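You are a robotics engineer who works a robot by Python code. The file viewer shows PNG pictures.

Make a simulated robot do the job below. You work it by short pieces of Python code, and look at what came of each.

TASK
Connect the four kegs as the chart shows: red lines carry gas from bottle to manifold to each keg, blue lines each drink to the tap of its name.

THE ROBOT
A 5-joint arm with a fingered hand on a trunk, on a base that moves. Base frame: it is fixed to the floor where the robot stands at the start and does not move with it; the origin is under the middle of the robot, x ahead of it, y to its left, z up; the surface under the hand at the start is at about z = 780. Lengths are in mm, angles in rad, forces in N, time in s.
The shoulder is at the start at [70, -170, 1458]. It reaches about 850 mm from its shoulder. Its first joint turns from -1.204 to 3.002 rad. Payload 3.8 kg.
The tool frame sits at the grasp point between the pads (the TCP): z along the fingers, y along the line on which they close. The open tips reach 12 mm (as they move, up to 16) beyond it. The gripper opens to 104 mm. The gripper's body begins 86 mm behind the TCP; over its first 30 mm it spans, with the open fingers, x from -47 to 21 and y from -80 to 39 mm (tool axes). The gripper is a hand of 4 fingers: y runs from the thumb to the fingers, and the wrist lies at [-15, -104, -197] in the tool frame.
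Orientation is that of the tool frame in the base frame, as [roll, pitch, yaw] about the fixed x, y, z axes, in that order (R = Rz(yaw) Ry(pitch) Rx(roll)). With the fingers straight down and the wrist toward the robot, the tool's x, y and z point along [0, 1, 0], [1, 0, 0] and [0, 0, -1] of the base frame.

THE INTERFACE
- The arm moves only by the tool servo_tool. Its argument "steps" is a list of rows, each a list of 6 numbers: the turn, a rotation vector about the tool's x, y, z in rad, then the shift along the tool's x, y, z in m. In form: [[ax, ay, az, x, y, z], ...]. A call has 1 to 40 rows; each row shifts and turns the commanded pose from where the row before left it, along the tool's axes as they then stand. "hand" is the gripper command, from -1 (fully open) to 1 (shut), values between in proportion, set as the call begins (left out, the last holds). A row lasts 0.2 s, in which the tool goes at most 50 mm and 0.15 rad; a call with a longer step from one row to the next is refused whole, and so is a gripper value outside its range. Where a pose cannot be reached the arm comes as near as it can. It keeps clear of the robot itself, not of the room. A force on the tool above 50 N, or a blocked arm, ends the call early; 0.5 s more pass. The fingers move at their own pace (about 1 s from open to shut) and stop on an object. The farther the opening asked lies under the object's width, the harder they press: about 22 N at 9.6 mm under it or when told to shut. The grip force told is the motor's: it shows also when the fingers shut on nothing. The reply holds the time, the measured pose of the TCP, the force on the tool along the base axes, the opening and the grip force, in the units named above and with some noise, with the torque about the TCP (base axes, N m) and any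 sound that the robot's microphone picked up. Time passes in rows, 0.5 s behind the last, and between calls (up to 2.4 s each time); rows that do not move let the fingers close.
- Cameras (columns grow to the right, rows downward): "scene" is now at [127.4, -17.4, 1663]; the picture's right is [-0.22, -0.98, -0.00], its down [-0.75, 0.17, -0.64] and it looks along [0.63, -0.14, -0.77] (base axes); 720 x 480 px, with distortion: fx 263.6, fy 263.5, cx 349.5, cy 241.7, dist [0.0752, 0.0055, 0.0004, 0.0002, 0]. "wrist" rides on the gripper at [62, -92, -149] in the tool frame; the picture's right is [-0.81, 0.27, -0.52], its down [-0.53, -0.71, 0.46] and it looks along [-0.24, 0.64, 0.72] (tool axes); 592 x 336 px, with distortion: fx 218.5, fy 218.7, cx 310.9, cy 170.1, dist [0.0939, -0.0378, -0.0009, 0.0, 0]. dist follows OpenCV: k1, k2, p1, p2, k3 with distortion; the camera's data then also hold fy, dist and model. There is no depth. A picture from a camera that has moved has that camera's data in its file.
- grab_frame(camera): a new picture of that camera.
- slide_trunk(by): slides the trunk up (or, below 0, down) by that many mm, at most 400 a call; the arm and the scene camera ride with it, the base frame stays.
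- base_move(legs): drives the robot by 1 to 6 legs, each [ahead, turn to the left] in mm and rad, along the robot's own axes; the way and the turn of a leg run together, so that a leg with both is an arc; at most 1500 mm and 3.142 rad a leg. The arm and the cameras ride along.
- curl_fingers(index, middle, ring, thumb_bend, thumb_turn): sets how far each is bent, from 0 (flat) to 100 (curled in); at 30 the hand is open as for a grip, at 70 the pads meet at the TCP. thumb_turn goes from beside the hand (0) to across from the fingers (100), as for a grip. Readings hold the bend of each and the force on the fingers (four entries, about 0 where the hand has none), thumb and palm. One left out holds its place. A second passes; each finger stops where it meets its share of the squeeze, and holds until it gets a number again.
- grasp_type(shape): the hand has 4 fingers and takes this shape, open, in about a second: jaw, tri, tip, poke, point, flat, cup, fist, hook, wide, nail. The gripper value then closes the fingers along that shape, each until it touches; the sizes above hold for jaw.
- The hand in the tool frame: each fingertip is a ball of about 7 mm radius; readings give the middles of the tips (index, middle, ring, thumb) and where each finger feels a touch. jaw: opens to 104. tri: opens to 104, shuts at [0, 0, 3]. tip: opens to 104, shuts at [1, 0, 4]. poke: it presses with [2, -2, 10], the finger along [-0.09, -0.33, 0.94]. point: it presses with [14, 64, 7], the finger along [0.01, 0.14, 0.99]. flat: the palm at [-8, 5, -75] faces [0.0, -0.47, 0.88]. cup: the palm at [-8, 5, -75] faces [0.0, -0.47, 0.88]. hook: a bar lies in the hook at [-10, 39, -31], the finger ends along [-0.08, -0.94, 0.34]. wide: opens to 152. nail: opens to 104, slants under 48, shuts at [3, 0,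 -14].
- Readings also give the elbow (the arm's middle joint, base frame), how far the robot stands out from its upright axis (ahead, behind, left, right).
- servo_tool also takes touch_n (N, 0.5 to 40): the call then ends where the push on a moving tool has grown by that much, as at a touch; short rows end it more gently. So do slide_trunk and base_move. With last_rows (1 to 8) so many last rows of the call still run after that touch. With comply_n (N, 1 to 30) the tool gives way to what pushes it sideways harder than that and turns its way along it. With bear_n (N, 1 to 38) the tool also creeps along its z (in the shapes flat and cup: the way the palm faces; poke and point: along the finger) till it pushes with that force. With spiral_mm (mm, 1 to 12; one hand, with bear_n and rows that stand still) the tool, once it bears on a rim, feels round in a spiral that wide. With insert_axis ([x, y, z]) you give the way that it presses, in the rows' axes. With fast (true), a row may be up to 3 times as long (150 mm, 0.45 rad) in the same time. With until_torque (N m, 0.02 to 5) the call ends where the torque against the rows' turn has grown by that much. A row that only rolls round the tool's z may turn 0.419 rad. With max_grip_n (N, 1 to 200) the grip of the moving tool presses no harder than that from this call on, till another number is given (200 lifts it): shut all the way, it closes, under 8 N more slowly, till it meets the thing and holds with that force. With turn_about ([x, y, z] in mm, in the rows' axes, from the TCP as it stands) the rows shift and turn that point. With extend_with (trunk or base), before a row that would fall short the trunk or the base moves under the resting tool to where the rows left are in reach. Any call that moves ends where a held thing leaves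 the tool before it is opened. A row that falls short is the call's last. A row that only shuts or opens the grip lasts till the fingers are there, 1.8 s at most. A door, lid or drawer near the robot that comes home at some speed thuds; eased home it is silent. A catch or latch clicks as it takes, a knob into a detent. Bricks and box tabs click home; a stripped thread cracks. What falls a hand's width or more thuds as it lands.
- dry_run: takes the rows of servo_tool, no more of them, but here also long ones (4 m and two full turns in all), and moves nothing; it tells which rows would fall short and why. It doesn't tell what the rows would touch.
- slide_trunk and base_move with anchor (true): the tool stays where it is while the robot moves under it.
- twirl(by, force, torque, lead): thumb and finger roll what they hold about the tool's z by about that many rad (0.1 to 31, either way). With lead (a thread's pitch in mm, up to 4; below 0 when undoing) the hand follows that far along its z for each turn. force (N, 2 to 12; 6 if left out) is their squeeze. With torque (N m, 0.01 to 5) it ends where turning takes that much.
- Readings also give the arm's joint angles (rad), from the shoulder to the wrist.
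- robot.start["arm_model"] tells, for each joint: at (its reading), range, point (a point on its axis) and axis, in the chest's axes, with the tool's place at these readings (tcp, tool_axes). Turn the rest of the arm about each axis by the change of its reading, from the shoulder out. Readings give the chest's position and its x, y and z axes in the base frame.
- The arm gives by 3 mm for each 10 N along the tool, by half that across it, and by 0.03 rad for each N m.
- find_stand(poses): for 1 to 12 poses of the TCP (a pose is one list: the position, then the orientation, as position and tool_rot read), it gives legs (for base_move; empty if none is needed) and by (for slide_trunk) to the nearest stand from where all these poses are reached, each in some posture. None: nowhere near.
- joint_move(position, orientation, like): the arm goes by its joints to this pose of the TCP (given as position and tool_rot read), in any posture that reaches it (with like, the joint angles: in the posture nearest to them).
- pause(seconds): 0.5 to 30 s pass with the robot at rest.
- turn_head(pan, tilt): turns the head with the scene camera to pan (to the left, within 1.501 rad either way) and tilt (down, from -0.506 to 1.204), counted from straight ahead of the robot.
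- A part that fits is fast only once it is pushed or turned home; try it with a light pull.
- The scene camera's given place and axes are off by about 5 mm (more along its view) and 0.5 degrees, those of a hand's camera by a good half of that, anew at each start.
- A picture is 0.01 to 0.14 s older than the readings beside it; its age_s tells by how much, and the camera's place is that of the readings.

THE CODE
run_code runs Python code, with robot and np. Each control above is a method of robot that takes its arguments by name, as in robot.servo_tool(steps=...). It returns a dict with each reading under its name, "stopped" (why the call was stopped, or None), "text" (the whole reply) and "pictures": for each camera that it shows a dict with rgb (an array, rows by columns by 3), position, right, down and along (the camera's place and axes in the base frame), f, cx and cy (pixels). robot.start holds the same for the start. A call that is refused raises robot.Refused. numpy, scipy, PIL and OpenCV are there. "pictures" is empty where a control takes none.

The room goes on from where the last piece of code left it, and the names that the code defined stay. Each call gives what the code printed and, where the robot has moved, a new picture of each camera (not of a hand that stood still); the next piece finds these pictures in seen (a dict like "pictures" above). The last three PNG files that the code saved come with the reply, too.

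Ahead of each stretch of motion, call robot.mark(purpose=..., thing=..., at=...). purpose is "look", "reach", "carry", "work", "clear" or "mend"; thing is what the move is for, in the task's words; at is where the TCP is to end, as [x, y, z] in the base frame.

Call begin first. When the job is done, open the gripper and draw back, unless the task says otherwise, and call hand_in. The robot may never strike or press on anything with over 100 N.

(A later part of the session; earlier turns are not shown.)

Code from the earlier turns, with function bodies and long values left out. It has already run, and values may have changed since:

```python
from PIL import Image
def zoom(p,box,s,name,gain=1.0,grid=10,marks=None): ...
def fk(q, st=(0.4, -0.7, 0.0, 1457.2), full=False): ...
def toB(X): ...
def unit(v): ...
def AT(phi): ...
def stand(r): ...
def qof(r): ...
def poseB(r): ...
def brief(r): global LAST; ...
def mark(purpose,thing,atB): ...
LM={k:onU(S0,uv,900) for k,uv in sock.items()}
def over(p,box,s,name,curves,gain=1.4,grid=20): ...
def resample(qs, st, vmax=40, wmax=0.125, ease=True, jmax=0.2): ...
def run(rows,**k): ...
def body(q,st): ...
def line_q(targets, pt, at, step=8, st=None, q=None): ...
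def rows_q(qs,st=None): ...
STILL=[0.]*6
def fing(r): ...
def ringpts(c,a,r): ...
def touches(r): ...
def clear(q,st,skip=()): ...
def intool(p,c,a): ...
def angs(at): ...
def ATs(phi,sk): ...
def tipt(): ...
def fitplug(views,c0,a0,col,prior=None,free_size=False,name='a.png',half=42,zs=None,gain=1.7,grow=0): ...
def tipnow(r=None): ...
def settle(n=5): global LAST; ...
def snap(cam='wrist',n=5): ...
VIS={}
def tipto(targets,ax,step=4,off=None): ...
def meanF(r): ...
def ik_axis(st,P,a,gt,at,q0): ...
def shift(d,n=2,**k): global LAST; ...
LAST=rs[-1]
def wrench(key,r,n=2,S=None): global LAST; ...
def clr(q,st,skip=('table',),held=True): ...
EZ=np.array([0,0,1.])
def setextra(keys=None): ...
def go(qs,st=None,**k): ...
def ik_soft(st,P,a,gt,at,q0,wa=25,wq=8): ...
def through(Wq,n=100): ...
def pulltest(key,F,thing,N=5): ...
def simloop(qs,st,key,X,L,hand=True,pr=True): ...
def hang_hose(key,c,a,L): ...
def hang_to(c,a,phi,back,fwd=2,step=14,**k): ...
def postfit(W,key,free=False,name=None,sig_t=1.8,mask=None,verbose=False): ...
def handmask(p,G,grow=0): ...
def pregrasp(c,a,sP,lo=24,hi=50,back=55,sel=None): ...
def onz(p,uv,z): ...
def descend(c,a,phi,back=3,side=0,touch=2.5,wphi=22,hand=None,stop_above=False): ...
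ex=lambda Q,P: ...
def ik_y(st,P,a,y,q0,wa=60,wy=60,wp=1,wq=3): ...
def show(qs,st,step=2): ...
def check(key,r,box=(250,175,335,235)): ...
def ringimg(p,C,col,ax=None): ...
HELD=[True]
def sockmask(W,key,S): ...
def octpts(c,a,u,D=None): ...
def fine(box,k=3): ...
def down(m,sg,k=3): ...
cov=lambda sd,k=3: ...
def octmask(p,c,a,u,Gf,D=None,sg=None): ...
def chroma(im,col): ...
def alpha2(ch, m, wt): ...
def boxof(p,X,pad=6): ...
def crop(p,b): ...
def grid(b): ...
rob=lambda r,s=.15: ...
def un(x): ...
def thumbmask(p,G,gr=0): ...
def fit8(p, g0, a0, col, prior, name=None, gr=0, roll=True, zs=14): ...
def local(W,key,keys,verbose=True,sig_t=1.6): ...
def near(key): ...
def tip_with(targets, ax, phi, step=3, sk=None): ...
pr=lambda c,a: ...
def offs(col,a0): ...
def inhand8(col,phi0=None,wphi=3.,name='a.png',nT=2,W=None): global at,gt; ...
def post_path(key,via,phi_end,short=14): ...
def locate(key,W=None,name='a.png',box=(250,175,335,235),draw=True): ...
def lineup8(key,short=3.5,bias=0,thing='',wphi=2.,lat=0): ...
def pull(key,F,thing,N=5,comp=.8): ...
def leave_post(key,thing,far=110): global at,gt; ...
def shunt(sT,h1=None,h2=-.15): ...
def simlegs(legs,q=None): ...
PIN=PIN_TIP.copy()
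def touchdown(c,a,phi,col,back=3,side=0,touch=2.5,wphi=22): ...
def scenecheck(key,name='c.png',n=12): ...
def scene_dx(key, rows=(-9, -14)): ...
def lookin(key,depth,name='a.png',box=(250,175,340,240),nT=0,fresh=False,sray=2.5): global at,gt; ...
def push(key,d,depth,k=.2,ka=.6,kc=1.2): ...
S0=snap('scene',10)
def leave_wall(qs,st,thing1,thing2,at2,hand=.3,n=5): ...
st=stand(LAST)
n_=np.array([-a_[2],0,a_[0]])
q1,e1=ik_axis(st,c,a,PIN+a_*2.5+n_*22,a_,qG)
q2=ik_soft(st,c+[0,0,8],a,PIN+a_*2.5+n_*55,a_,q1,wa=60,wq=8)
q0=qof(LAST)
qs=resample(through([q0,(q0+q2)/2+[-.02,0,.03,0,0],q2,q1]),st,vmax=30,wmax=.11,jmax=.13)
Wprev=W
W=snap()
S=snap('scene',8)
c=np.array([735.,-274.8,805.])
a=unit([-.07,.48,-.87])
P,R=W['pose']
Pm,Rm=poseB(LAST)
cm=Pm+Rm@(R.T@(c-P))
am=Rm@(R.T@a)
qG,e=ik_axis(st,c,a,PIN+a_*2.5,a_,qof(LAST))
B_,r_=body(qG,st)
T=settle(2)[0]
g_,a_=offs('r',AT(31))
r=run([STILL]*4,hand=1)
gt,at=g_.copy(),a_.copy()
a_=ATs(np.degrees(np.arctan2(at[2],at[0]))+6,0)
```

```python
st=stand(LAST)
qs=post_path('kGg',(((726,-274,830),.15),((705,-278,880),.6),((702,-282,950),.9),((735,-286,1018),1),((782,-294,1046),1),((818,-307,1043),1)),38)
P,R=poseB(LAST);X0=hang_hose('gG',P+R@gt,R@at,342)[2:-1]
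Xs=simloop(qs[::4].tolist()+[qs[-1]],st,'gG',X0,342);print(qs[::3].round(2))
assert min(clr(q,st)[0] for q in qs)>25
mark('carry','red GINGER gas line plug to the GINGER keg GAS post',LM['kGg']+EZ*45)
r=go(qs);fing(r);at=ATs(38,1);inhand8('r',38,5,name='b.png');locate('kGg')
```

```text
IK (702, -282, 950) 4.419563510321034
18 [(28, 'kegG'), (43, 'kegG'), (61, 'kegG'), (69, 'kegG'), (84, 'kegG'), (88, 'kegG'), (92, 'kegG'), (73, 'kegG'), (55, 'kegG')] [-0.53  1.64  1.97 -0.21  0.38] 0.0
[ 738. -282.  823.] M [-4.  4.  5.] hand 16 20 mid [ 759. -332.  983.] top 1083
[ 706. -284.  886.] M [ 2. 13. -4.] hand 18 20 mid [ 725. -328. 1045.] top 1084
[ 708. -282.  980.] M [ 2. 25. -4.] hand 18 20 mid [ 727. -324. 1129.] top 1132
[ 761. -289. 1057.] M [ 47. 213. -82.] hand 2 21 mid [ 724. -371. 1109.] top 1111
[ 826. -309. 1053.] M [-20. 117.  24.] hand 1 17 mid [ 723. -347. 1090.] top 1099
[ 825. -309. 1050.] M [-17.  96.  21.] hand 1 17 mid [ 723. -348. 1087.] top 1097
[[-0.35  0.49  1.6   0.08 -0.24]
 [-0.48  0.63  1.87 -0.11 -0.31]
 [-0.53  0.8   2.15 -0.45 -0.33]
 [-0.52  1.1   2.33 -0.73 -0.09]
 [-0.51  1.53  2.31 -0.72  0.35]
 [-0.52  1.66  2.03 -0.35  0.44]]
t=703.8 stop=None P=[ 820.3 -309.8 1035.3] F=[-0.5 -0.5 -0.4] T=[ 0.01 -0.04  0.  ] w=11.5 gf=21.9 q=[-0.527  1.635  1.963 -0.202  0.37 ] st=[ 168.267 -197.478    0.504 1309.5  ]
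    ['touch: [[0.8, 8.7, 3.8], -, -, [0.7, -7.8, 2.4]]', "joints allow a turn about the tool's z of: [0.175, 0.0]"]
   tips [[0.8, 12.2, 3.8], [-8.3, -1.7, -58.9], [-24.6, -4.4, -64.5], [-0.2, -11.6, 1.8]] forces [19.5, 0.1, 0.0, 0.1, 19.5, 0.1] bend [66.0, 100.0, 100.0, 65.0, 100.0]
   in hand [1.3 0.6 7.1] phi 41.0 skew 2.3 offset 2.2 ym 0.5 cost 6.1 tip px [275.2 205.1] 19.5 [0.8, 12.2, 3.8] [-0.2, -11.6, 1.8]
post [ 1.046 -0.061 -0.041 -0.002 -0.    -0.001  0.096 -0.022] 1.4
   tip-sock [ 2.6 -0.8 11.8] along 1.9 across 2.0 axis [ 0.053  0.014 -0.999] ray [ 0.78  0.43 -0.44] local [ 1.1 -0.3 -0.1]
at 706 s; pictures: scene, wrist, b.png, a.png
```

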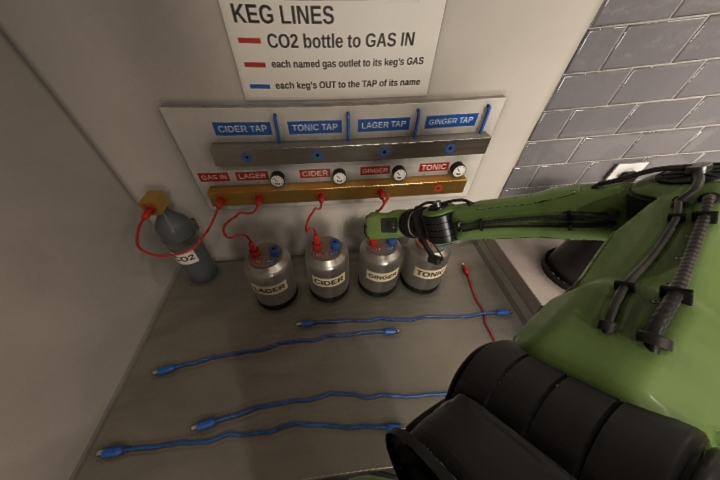

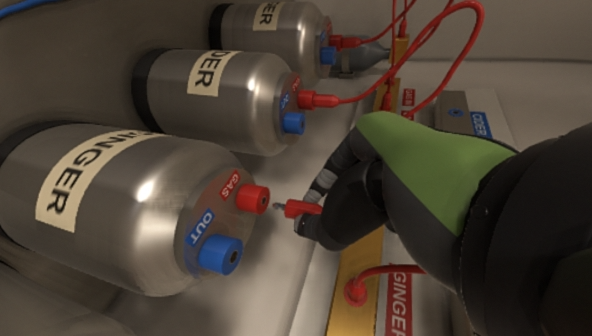

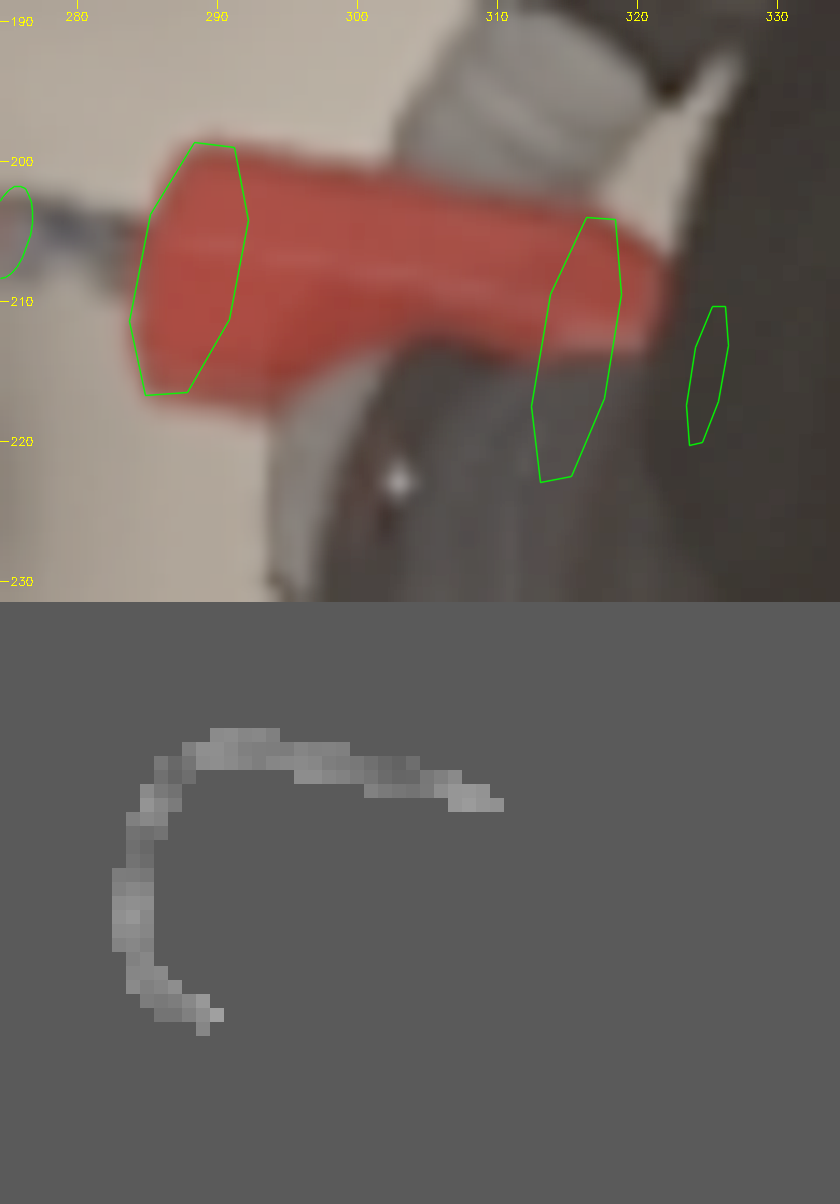

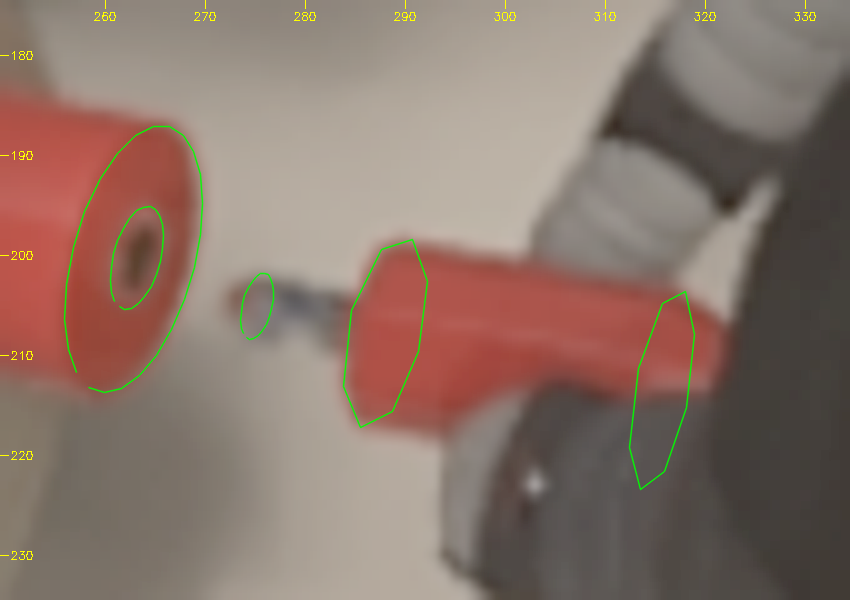

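```python
S=snap('scene',8);Image.fromarray(zoom(S,(345,175,455,275),8,None,1.4,10)).save('c.png')
for d in (3.5,0,-13,-18):
    q,e=ik_axis(st,LM['kGg']+EZ*d,-EZ,tipt(),at,qof(LAST));print(d,q.round(2),round(e,1),clr(q,st),fk(q,st)[1][:,1].round(2),fk(q,st)[1][:,2].round(2))
print(LAST['finger forces'],toB(LAST['ft_torque']))
```

```text
3.5 [-0.57  1.7   1.86  0.05  0.35] 0.7 (45, 'kegG', 18) [-0.14  0.99 -0.04] [ 0.75  0.08 -0.66]
0 [-0.58  1.69  1.86  0.05  0.34] 2.5 (43, 'kegG', 18) [-0.14  0.99 -0.04] [ 0.75  0.08 -0.65]
-13 [-0.58  1.65  1.86  0.05  0.31] 9.3 (35, 'kegG', 22) [-0.13  0.99 -0.04] [ 0.76  0.08 -0.65]
-18 [-0.58  1.64  1.86  0.04  0.29] 11.9 (33, 'kegG', 22) [-0.13  0.99 -0.04] [ 0.76  0.08 -0.65]
[19.5, 0.1, 0.0, 0.1, 19.6, 0.1] [-0.016 -0.032 -0.01 ]
at 709 s; pictures: c.png
```

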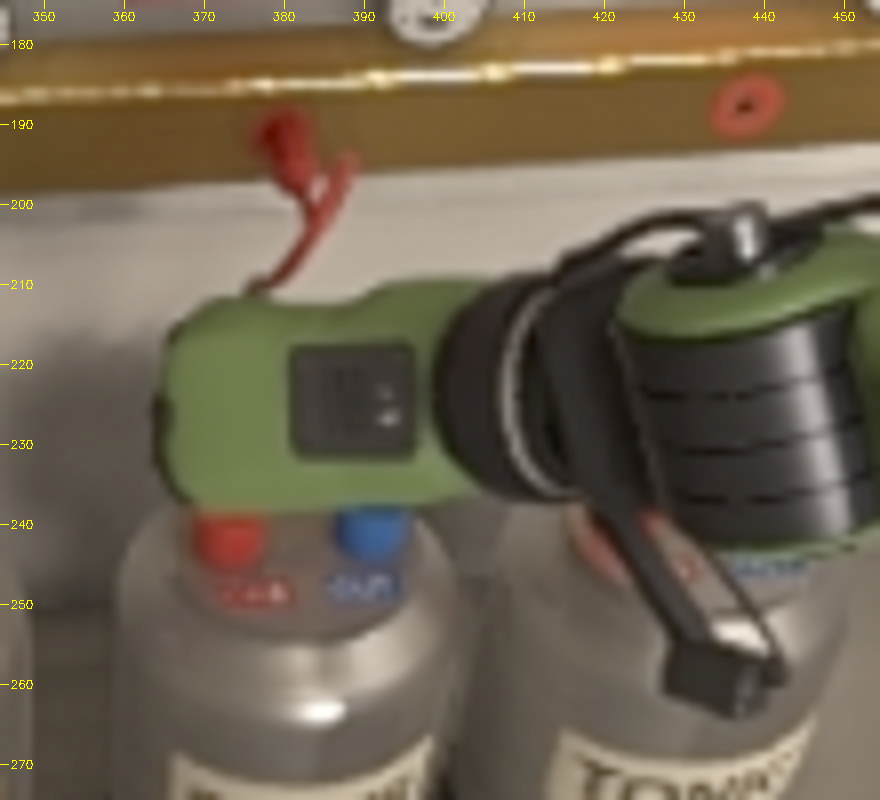

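```python
for d in (12,3.5,0,-13,-22):
    q=ik_soft(st,LM['kGg']+EZ*d,-EZ,tipt(),at,qof(LAST),wa=12,wq=.5);p,R=fk(q,st);print(d,q.round(2),(p+R@tipt()-LM['kGg']).round(1),(R@at).round(3),R[:,1].round(2))
print([l for l in LAST['text'].split('\n') if l.startswith('trunk')])
```

```text
12 [-0.56  1.72  1.97 -0.21  0.47] [ 0.  0. 12.] [ 0.001  0.    -1.   ] [ 0.04  1.   -0.04]
3.5 [-0.56  1.67  1.86  0.04  0.33] [-0.1 -0.1  3.5] [ 0.017  0.011 -1.   ] [-0.13  0.99 -0.03]
0 [-0.54  1.6   1.86  0.03  0.27] [-0.1 -0.1  0.1] [ 0.049  0.041 -0.998] [-0.12  0.99 -0.01]
-13 [-0.48  1.4   1.88 -0.03  0.14] [ -0.2  -0.2 -12.9] [ 0.116  0.118 -0.986] [-0.05  1.    0.07]
-22 [-0.45  1.29  1.89 -0.09  0.08] [ -0.2  -0.2 -21.9] [ 0.149  0.145 -0.978] [0.02 0.99 0.11]
['trunk travel left (down, up): [-762.0, 178.0]']
at 709 s; pictures: none, as the robot has not moved
```

```python
shift_arm=shift
def shift_trunk(d,n=2,**k):
    global LAST
    d=np.array(d,float);txt=''
    if np.linalg.norm(d[:2])>.25:
        t,aa=tipnow();qs=line_q([(t+d*[1,1,0],aa)],tipt(),at,2.5);r=robot.servo_tool(steps=rows_q(qs));LAST=r;txt=r['text']
    if abs(d[2])>.1:
        r=robot.slide_trunk(by=float(d[2]),**k);LAST=r
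        r['text']+='\n'+'\n'.join(l for l in txt.split('\n') if l.startswith('heard'))
    return LAST
key='kGg';gt=np.array([1.6,.2,6.3]);at=ATs(40.5,2);locate(key,draw=False)
qs=tipto([LM[key]+EZ*12.5],-EZ,5);mark('work','red GINGER gas line plug into the GINGER keg GAS post',LM[key]+EZ*18)
r=run(rows_q(qs));brief(robot.slide_trunk(by=-9))
inhand8('r',41,2,name='b.png',nT=1);locate(key)
```

```text
post [ 1.046 -0.061 -0.041 -0.002 -0.    -0.001  0.096 -0.022] 1.4
   tip-sock [ 1.5 -1.3 12. ] along 0.7 across 1.9 axis [ 0.044  0.009 -0.999] ray [ 0.78  0.43 -0.44] local [ 1.1 -0.3 -0.1]
t=709.9 stop=None P=[ 820.9 -308.1 1036.5] F=[ 0.2 -0.2 -0.2] T=[ 0.   -0.03  0.03] w=11.4 gf=22.2 q=[-0.555  1.707  1.951 -0.175  0.452] st=[ 167.326 -198.001    0.504 1309.5  ]
    ['touch: [[1.1, 8.2, 4.2], -, -, [0.4, -7.8, 2.0]]', "joints allow a turn about the tool's z of: [0.349, 0.0]"]
t=710.8 stop=None P=[ 820.3 -309.  1027.5] F=[ 0.7  0.7 -0.6] T=[ 0.   -0.02 -0.01] w=11.4 gf=21.5 q=[-0.555  1.707  1.95  -0.173  0.452] st=[ 166.471 -198.413    0.504 1301.2  ]
    ['touch: [[1.0, 7.7, 3.6], -, -, [0.4, -8.5, 2.1]]']
   in hand [1.3 0.6 7.2] phi 41.5 skew 2.6 offset 2.2 ym 0.5 cost 5.7 tip px [275.3 205.1] 19.5 [0.8, 12.2, 3.8] [-0.2, -11.6, 1.8]
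post [ 0.989 -0.16   0.284 -0.001 -0.001 -0.001  0.109 -0.099] 1.4
   tip-sock [1.2 0.5 3.6] along 1.3 across 0.2 axis [ 0.018  0.012 -1.   ] ray [ 0.78  0.44 -0.45] local [ 1.1 -0.4  0.3]
at 712 s; pictures: scene, wrist, b.png, a.png
```

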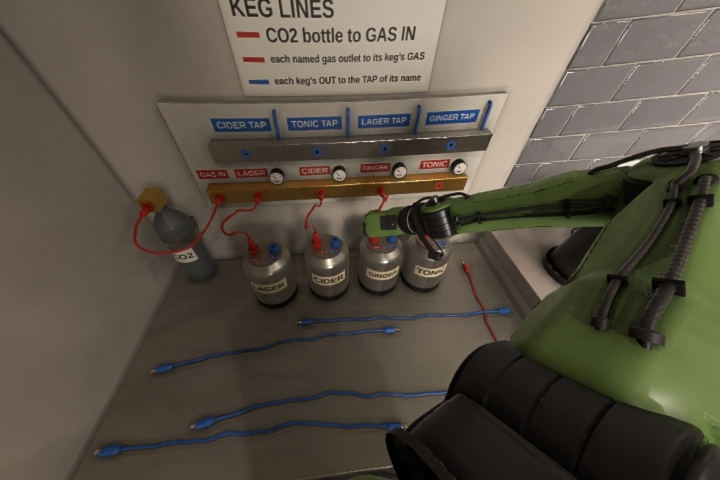

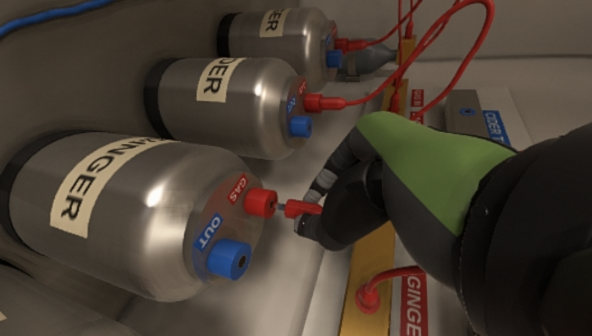

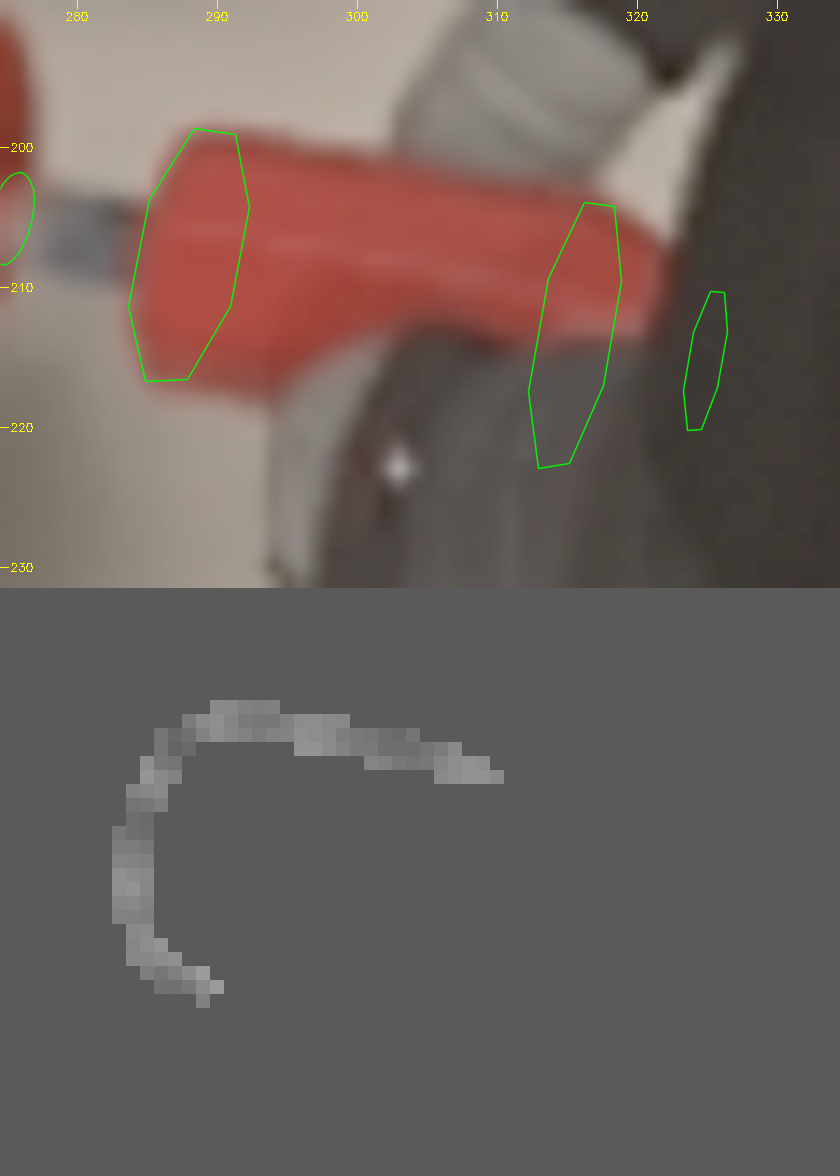

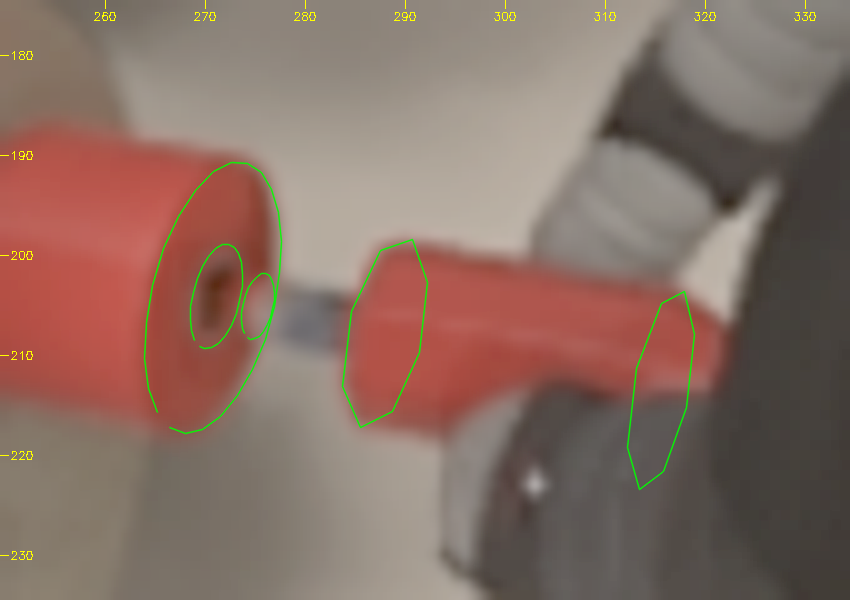

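```python
r=shift_trunk(-VIS['rd']*.7-VIS['lat']*.3-EZ*8.5,touch_n=4);brief(r)
F,M,h=wrench(key,r,1,S=VIS['S']);print(F.round(1),M.round(),h);lookin(key,3)
```

```text
t=716.4 stop=the force on the tool changed by as much as was asked; the commanded pose is now the measured one P=[ 818.3 -308.8 1023.6] F=[ 0.6 -0.   0.9] T=[-0.03 -0.05 -0.04] w=10.7 gf=22.0 q=[-0.555  1.705  1.958 -0.188  0.456] st=[ 167.016 -197.94     0.504 1296.1  ]
    ['touch: [[0.0, 8.0, 4.0], -, -, [0.1, -7.0, 2.7]]', 'stopped: the force on the tool changed by as much as was asked; the commanded pose is now the measured one', '']
[0.3 0.1 1.8] [-35. -17. -11.] []
   in hand [0.5 0.6 7. ] phi 41.5 skew -0.4 tip-sock [ 0.7 -0.7  0. ] lean [-0.4  1.  -0. ] along 0.2 across -1.1 cost 9.4
at 718 s; pictures: scene, wrist, a.png
```

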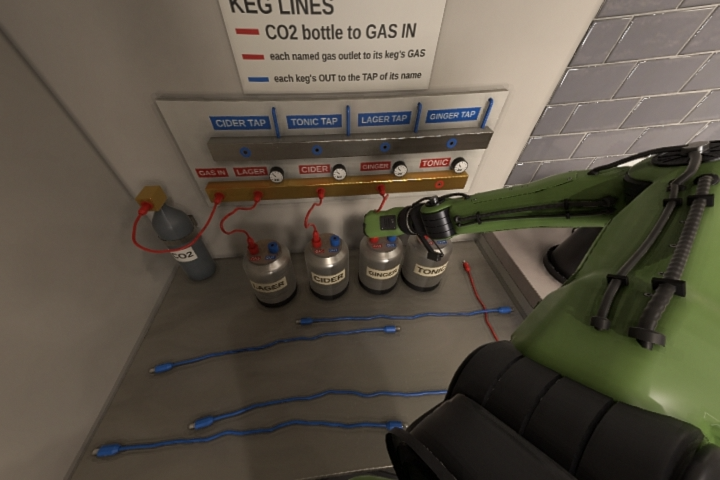

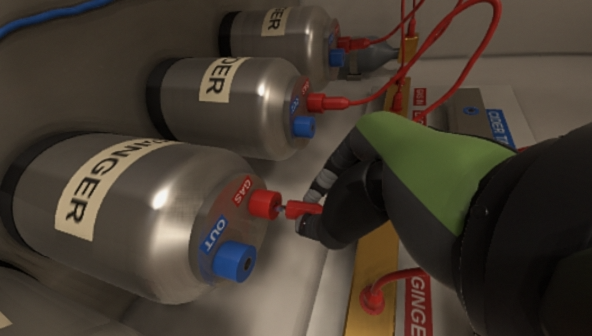

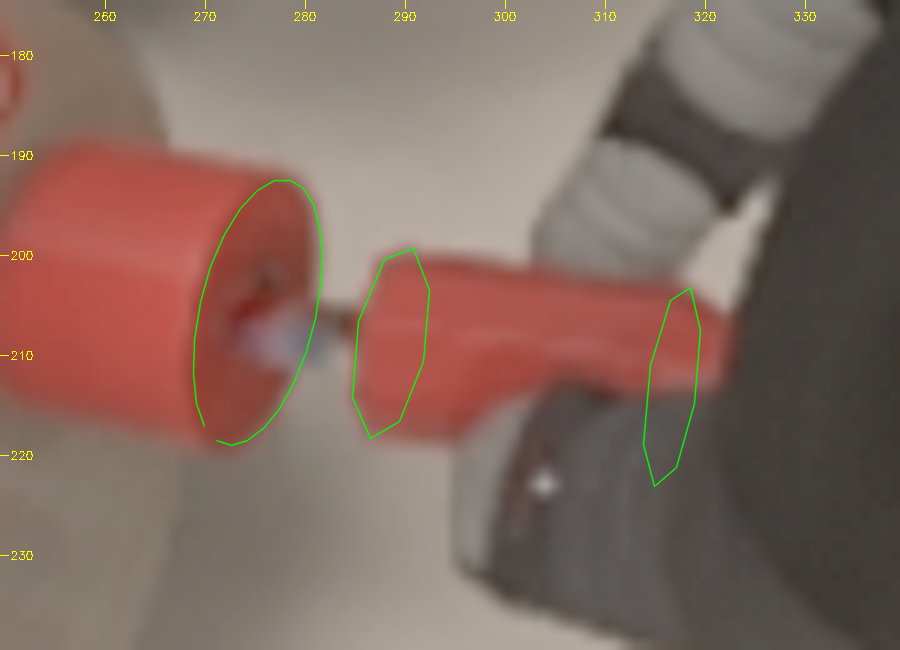

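```python
r=shift_trunk(VIS['rd']*1.1-VIS['lat']*1.5-EZ*3);F,M,h=wrench(key,r,1,S=VIS['S']);print(F.round(1),M.round(),h,qof(LAST));lookin(key,3)
```

```text
[0.4 0.7 4.9] [-16.  -2.  -1.] [] [-0.553  1.705  1.943 -0.145  0.435]
   in hand [0.  0.4 6.4] phi 42.0 skew -2.7 tip-sock [ 0.7  0.6 -0.2] lean [-0.7  2.  -0. ] along 0.3 across -2.1 cost 12.0
at 722 s; pictures: scene, wrist, a.png
```

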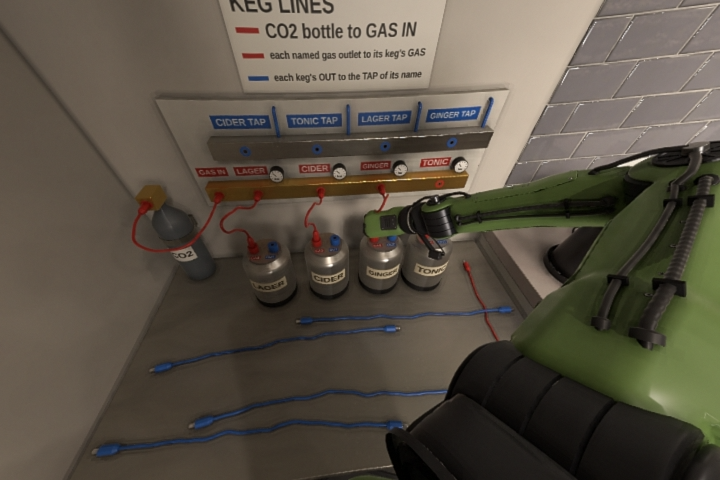

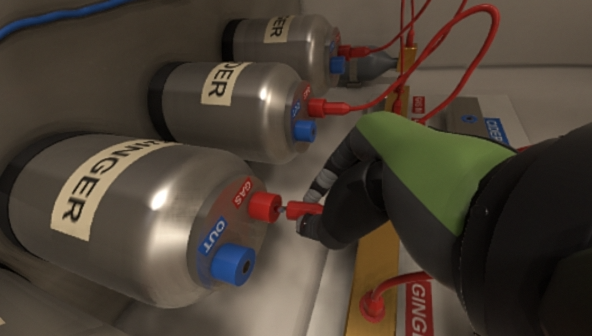

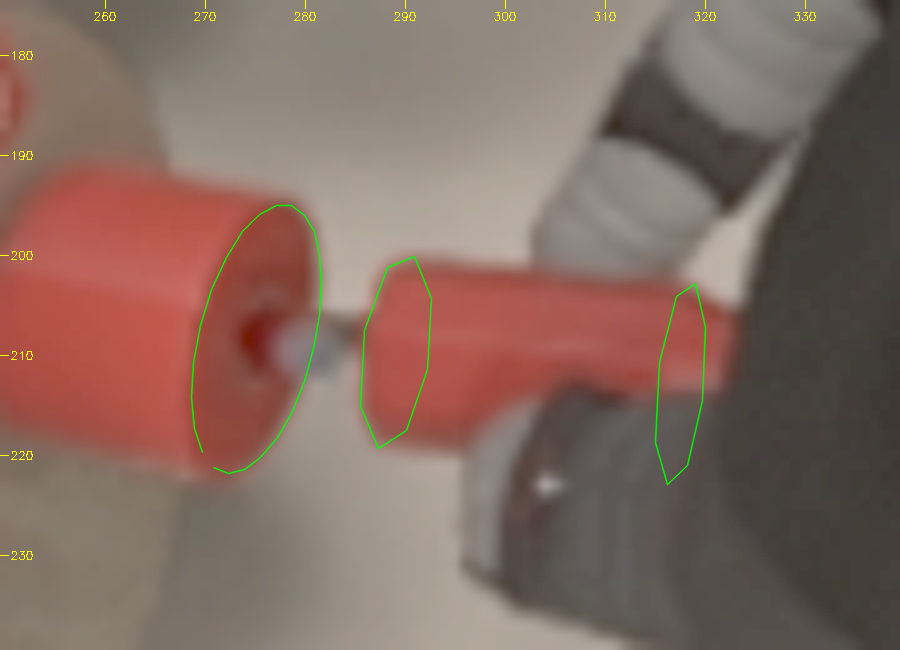

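```python
rs=[robot.pause(seconds=.5) for _ in range(6)];LAST=rs[-1]
Fm=np.mean([meanF(x) for x in rs],0);Tm=np.mean([toB(x['ft_torque']) for x in rs],0)*1000;print(Fm,Tm,np.std([toB(x['ft_torque']) for x in rs],0)*1000)
Ts=np.array([touches(x)[0] for x in rs]).mean(0),np.array([touches(x)[3] for x in rs]).mean(0);print(Ts,LAST['fingertips'])
W=snap(n=10);P,R=W['pose'];S_=local(W,key,None,False);print('M about hole',(Tm+np.cross(P-S_,Fm)).round())
sockmask(W,key,S_);ym=(Ts[0][1]+Ts[1][1])/2
for ph in (38,41,44,47):
    g_,a_=fit8(W,[0,.4,6.4],ATs(ph,-2),'r',lambda g,a:[(g[1]-ym)/.3,(np.degrees(np.arctan2(a[2],a[0]))-ph)/.3]);d=P+R@(g_+a_*27)-S_;print(g_.round(1),angs(a_),round(fit8.cost,1),d.round(1),round(d@VIS['rd'],1))
over(W,(262,190,302,226),24,'a.png',[ringpts(S_,EZ,12.5)],2.2,5);
```

```text
[0.115 0.675 4.832] [-11.466 -41.789  13.333] [11.663 13.645 17.951]
(array([0.017, 8.117, 4.15 ]), array([-1.133, -7.2  ,  2.083])) [[0.8, 12.2, 3.8], [-8.3, -1.7, -58.9], [-24.6, -4.4, -64.5], [-1.9, -12.2, 1.7]]
M about hole [-20. -14.  10.]
[-0.   0.7  7.1] phi 38.1 skew -5.1 14.0 [-0.6 -0.2 -0.5] -0.6
[-0.1  0.7  6.8] phi 41.1 skew -3.2 11.0 [ 0.6  0.6 -0.5] 0.9
[-0.1  0.6  6.7] phi 44.0 skew -1.5 10.2 [ 1.9  1.4 -0.4] 2.4
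[-0.1  0.6  6.6] phi 47.0 skew 0.4 9.5 [ 3.2  2.2 -0.2] 3.9
at 725 s; pictures: scene, wrist, a.png
```

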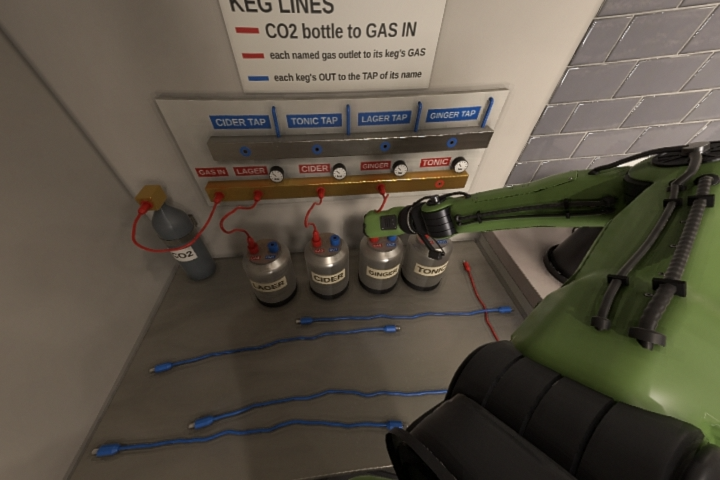

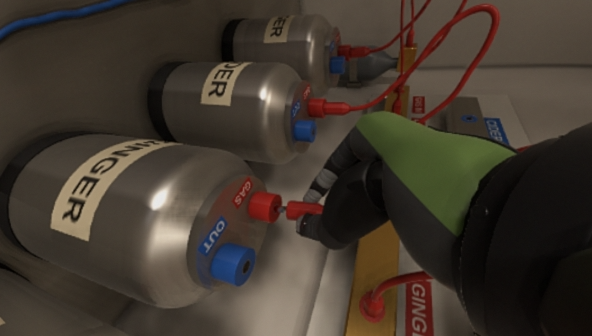

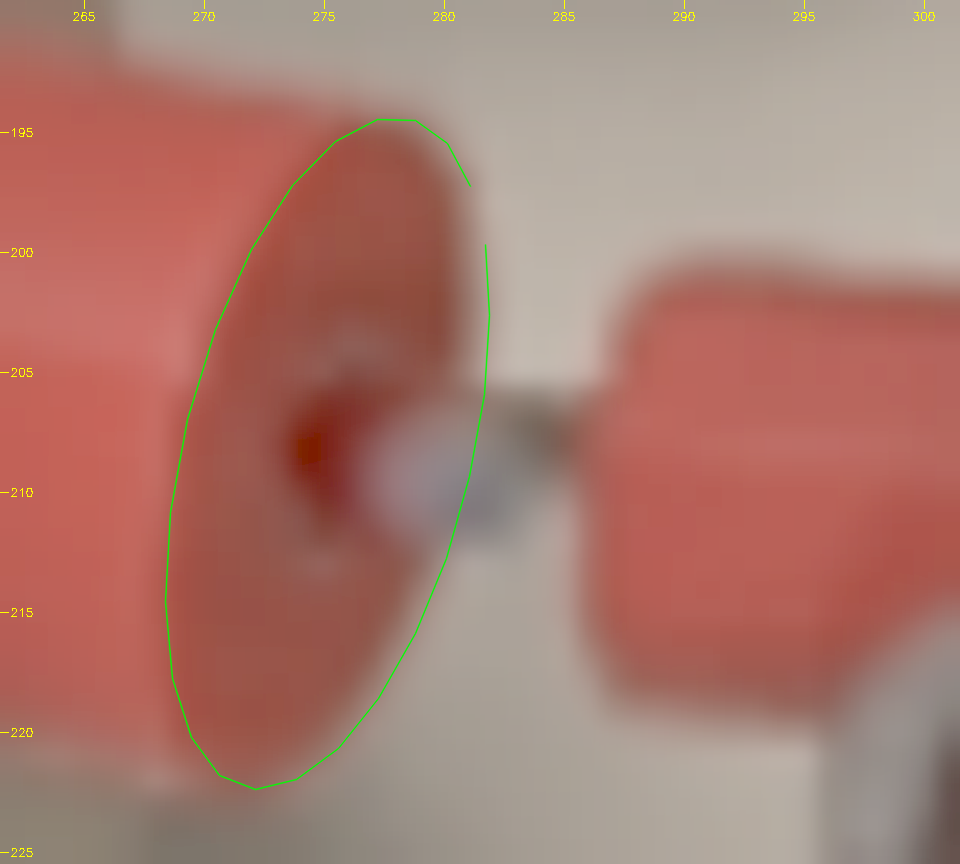

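```python
r=shift_trunk(EZ*2.5);F,M,h=wrench(key,r,1,S=VIS['S']);print(F.round(1),M.round(),h);lookin(key,1,name='b.png')
r=shift_trunk(-EZ*4);F,M,h=wrench(key,r,1,S=VIS['S']);print(F.round(1),M.round(),h);lookin(key,3)
```

```text
[-0.5 -0.1 -0.3] [ -5. -33. -18.] []
   in hand [0.8 0.3 6.6] phi 40.2 skew -1.7 tip-sock [ 0.7  0.8 -0.4] lean [ 0.1  1.7 -0. ] along 1.0 across -1.4 cost 10.5
[0.6 1.6 2.3] [-22. -25.   3.] []
   in hand [0.2 0.7 6.9] phi 38.6 skew -3.9 tip-sock [ 0.3  0.6 -3.1] lean [ 0.7  2.4 -0. ] along 1.8 across -1.8 cost 10.5
at 730 s; pictures: scene, wrist, b.png, a.png
```

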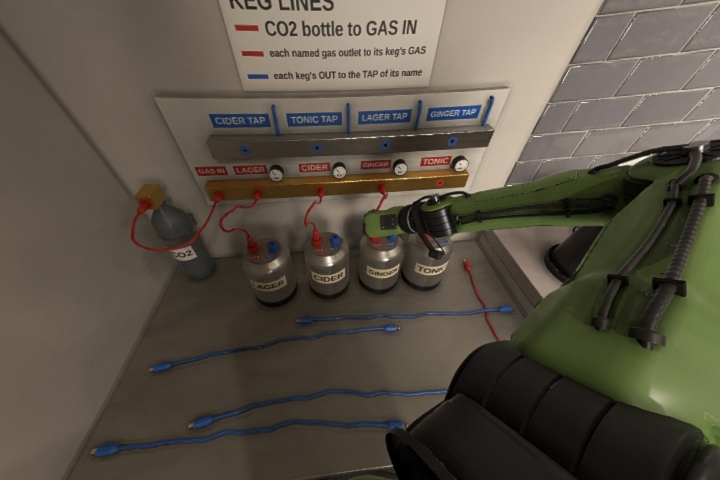

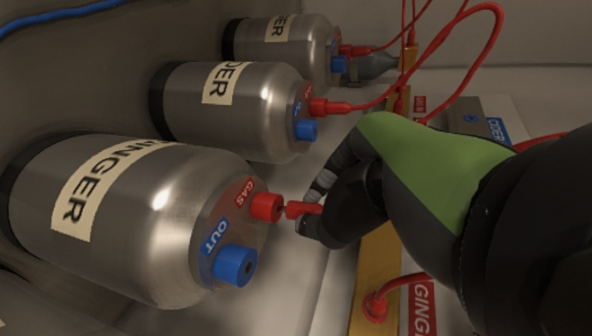

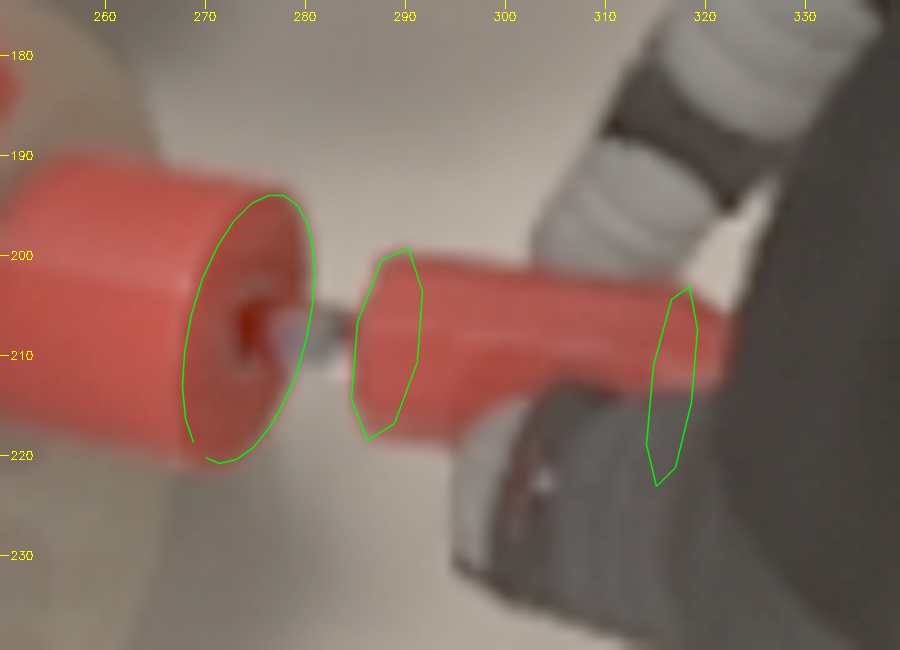

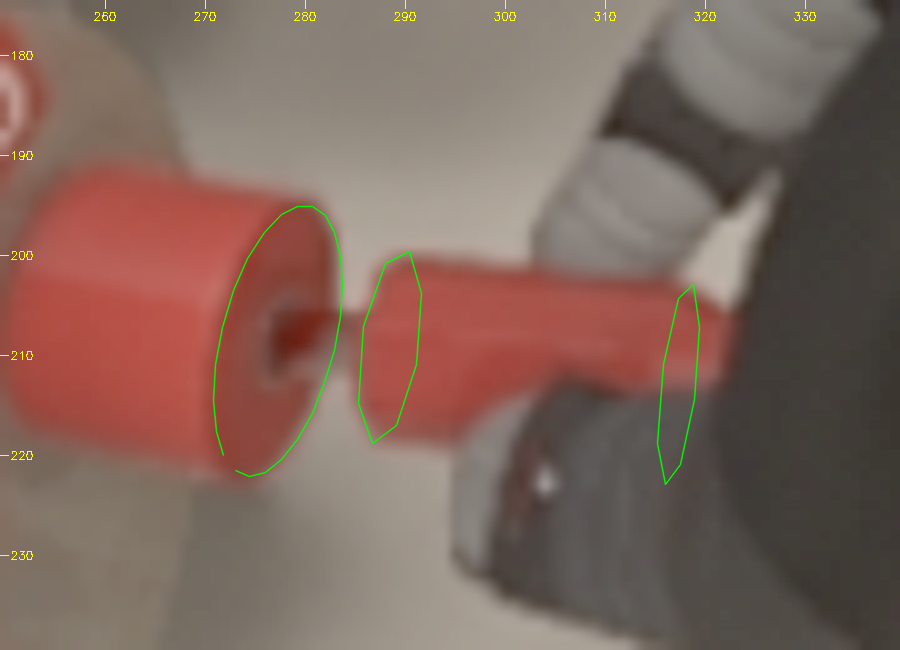

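```python
shift=shift_trunk
F,M,sn=push(key,5,6,k=.2,ka=.6,kc=1.2)
if not sn: F,M,sn=push(key,6,8,k=.2,ka=.5,kc=1.)
print(qof(LAST))
```

```text
cmd [ 0.1 -3.4 -5. ] F [1.1 2.6 3.8] M [ 38. -27. -16.] [] [1.1, 12.9, 4.3] [-0.3, -12.4, 2.3] 22.5 None
   in hand [0.2 1.  6.2] phi 39.2 skew -0.2 tip-sock [-0.2  0.  -6.8] lean [ 0.5  0.6 -0. ] along 0.8 across -0.3 cost 3.0
  cmd [-0.2 -1.7 -6. ] F [ 1.4  3.4 13.2] M [ 38.   8. -13.] [] [0.3, 12.3, 3.9] [-1.1, -11.6, 1.7] 23.5 None
   in hand [-1.8  1.2  5.1] phi 39.0 skew -0.3 tip-sock [-0.2 -0.  -7.7] lean [ 0.4  0.6 -0. ] along 0.6 across -0.3 cost 2.7
[-0.546  1.703  1.976 -0.241  0.48 ]
at 734 s; pictures: scene, wrist, a.png
```

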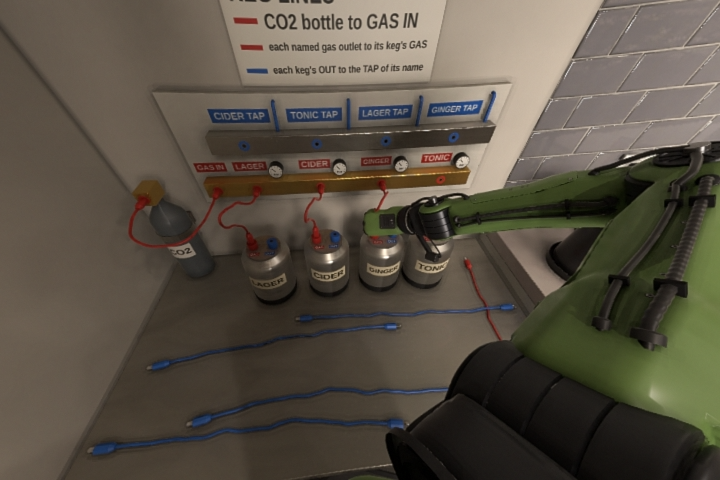

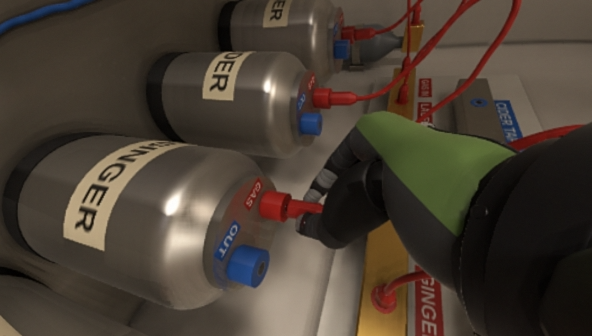

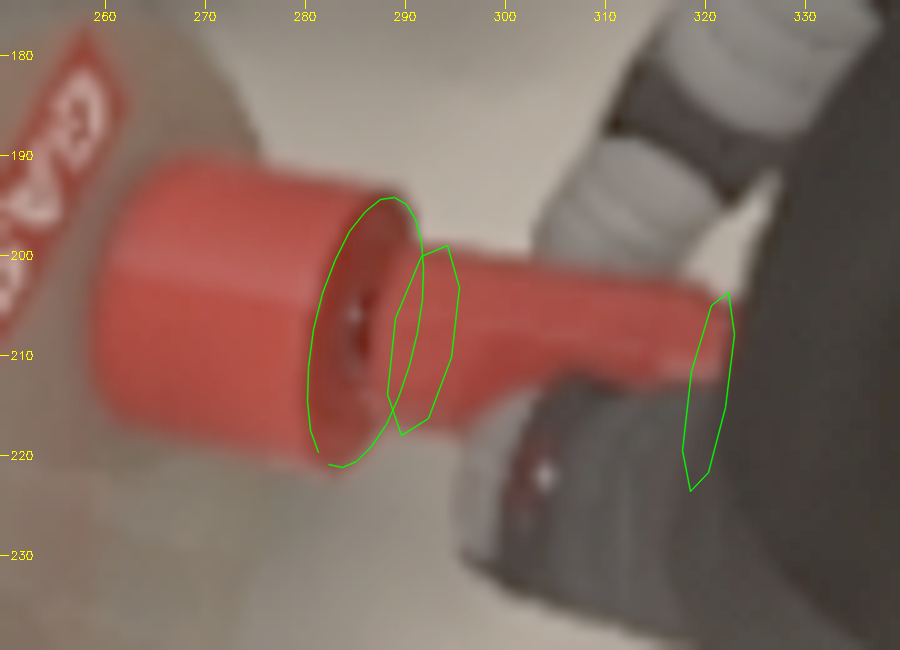

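```python
F,M,sn=push(key,4.5,10,k=.15,ka=.3,kc=.6)
if sn:
    mark('work','light pull on the plug in the GINGER keg GAS post',poseB(LAST)[0]+EZ*3)
    side=F*[1,1,0];r=shift_trunk(side*.6+EZ*(F[2]+4.5)*.65);F,M,h=wrench(key,r,1,S=VIS['S']);print(F.round(1),h)
    W=snap(n=3);over(W,(250,175,335,235),10,'a.png',[],1.9,10)
shift=shift_arm
```

```text
cmd [-0.1 -0.9 -4.5] F [ 2.1  5.5 12.5] M [ 30.  28. -36.] ['heard: snap'] [0.3, 12.3, 3.9] [-1.1, -11.6, 1.7] 25.0 None
[ -0.5   2.8 -10.2] []
at 737 s; pictures: scene, wrist, a.png
```

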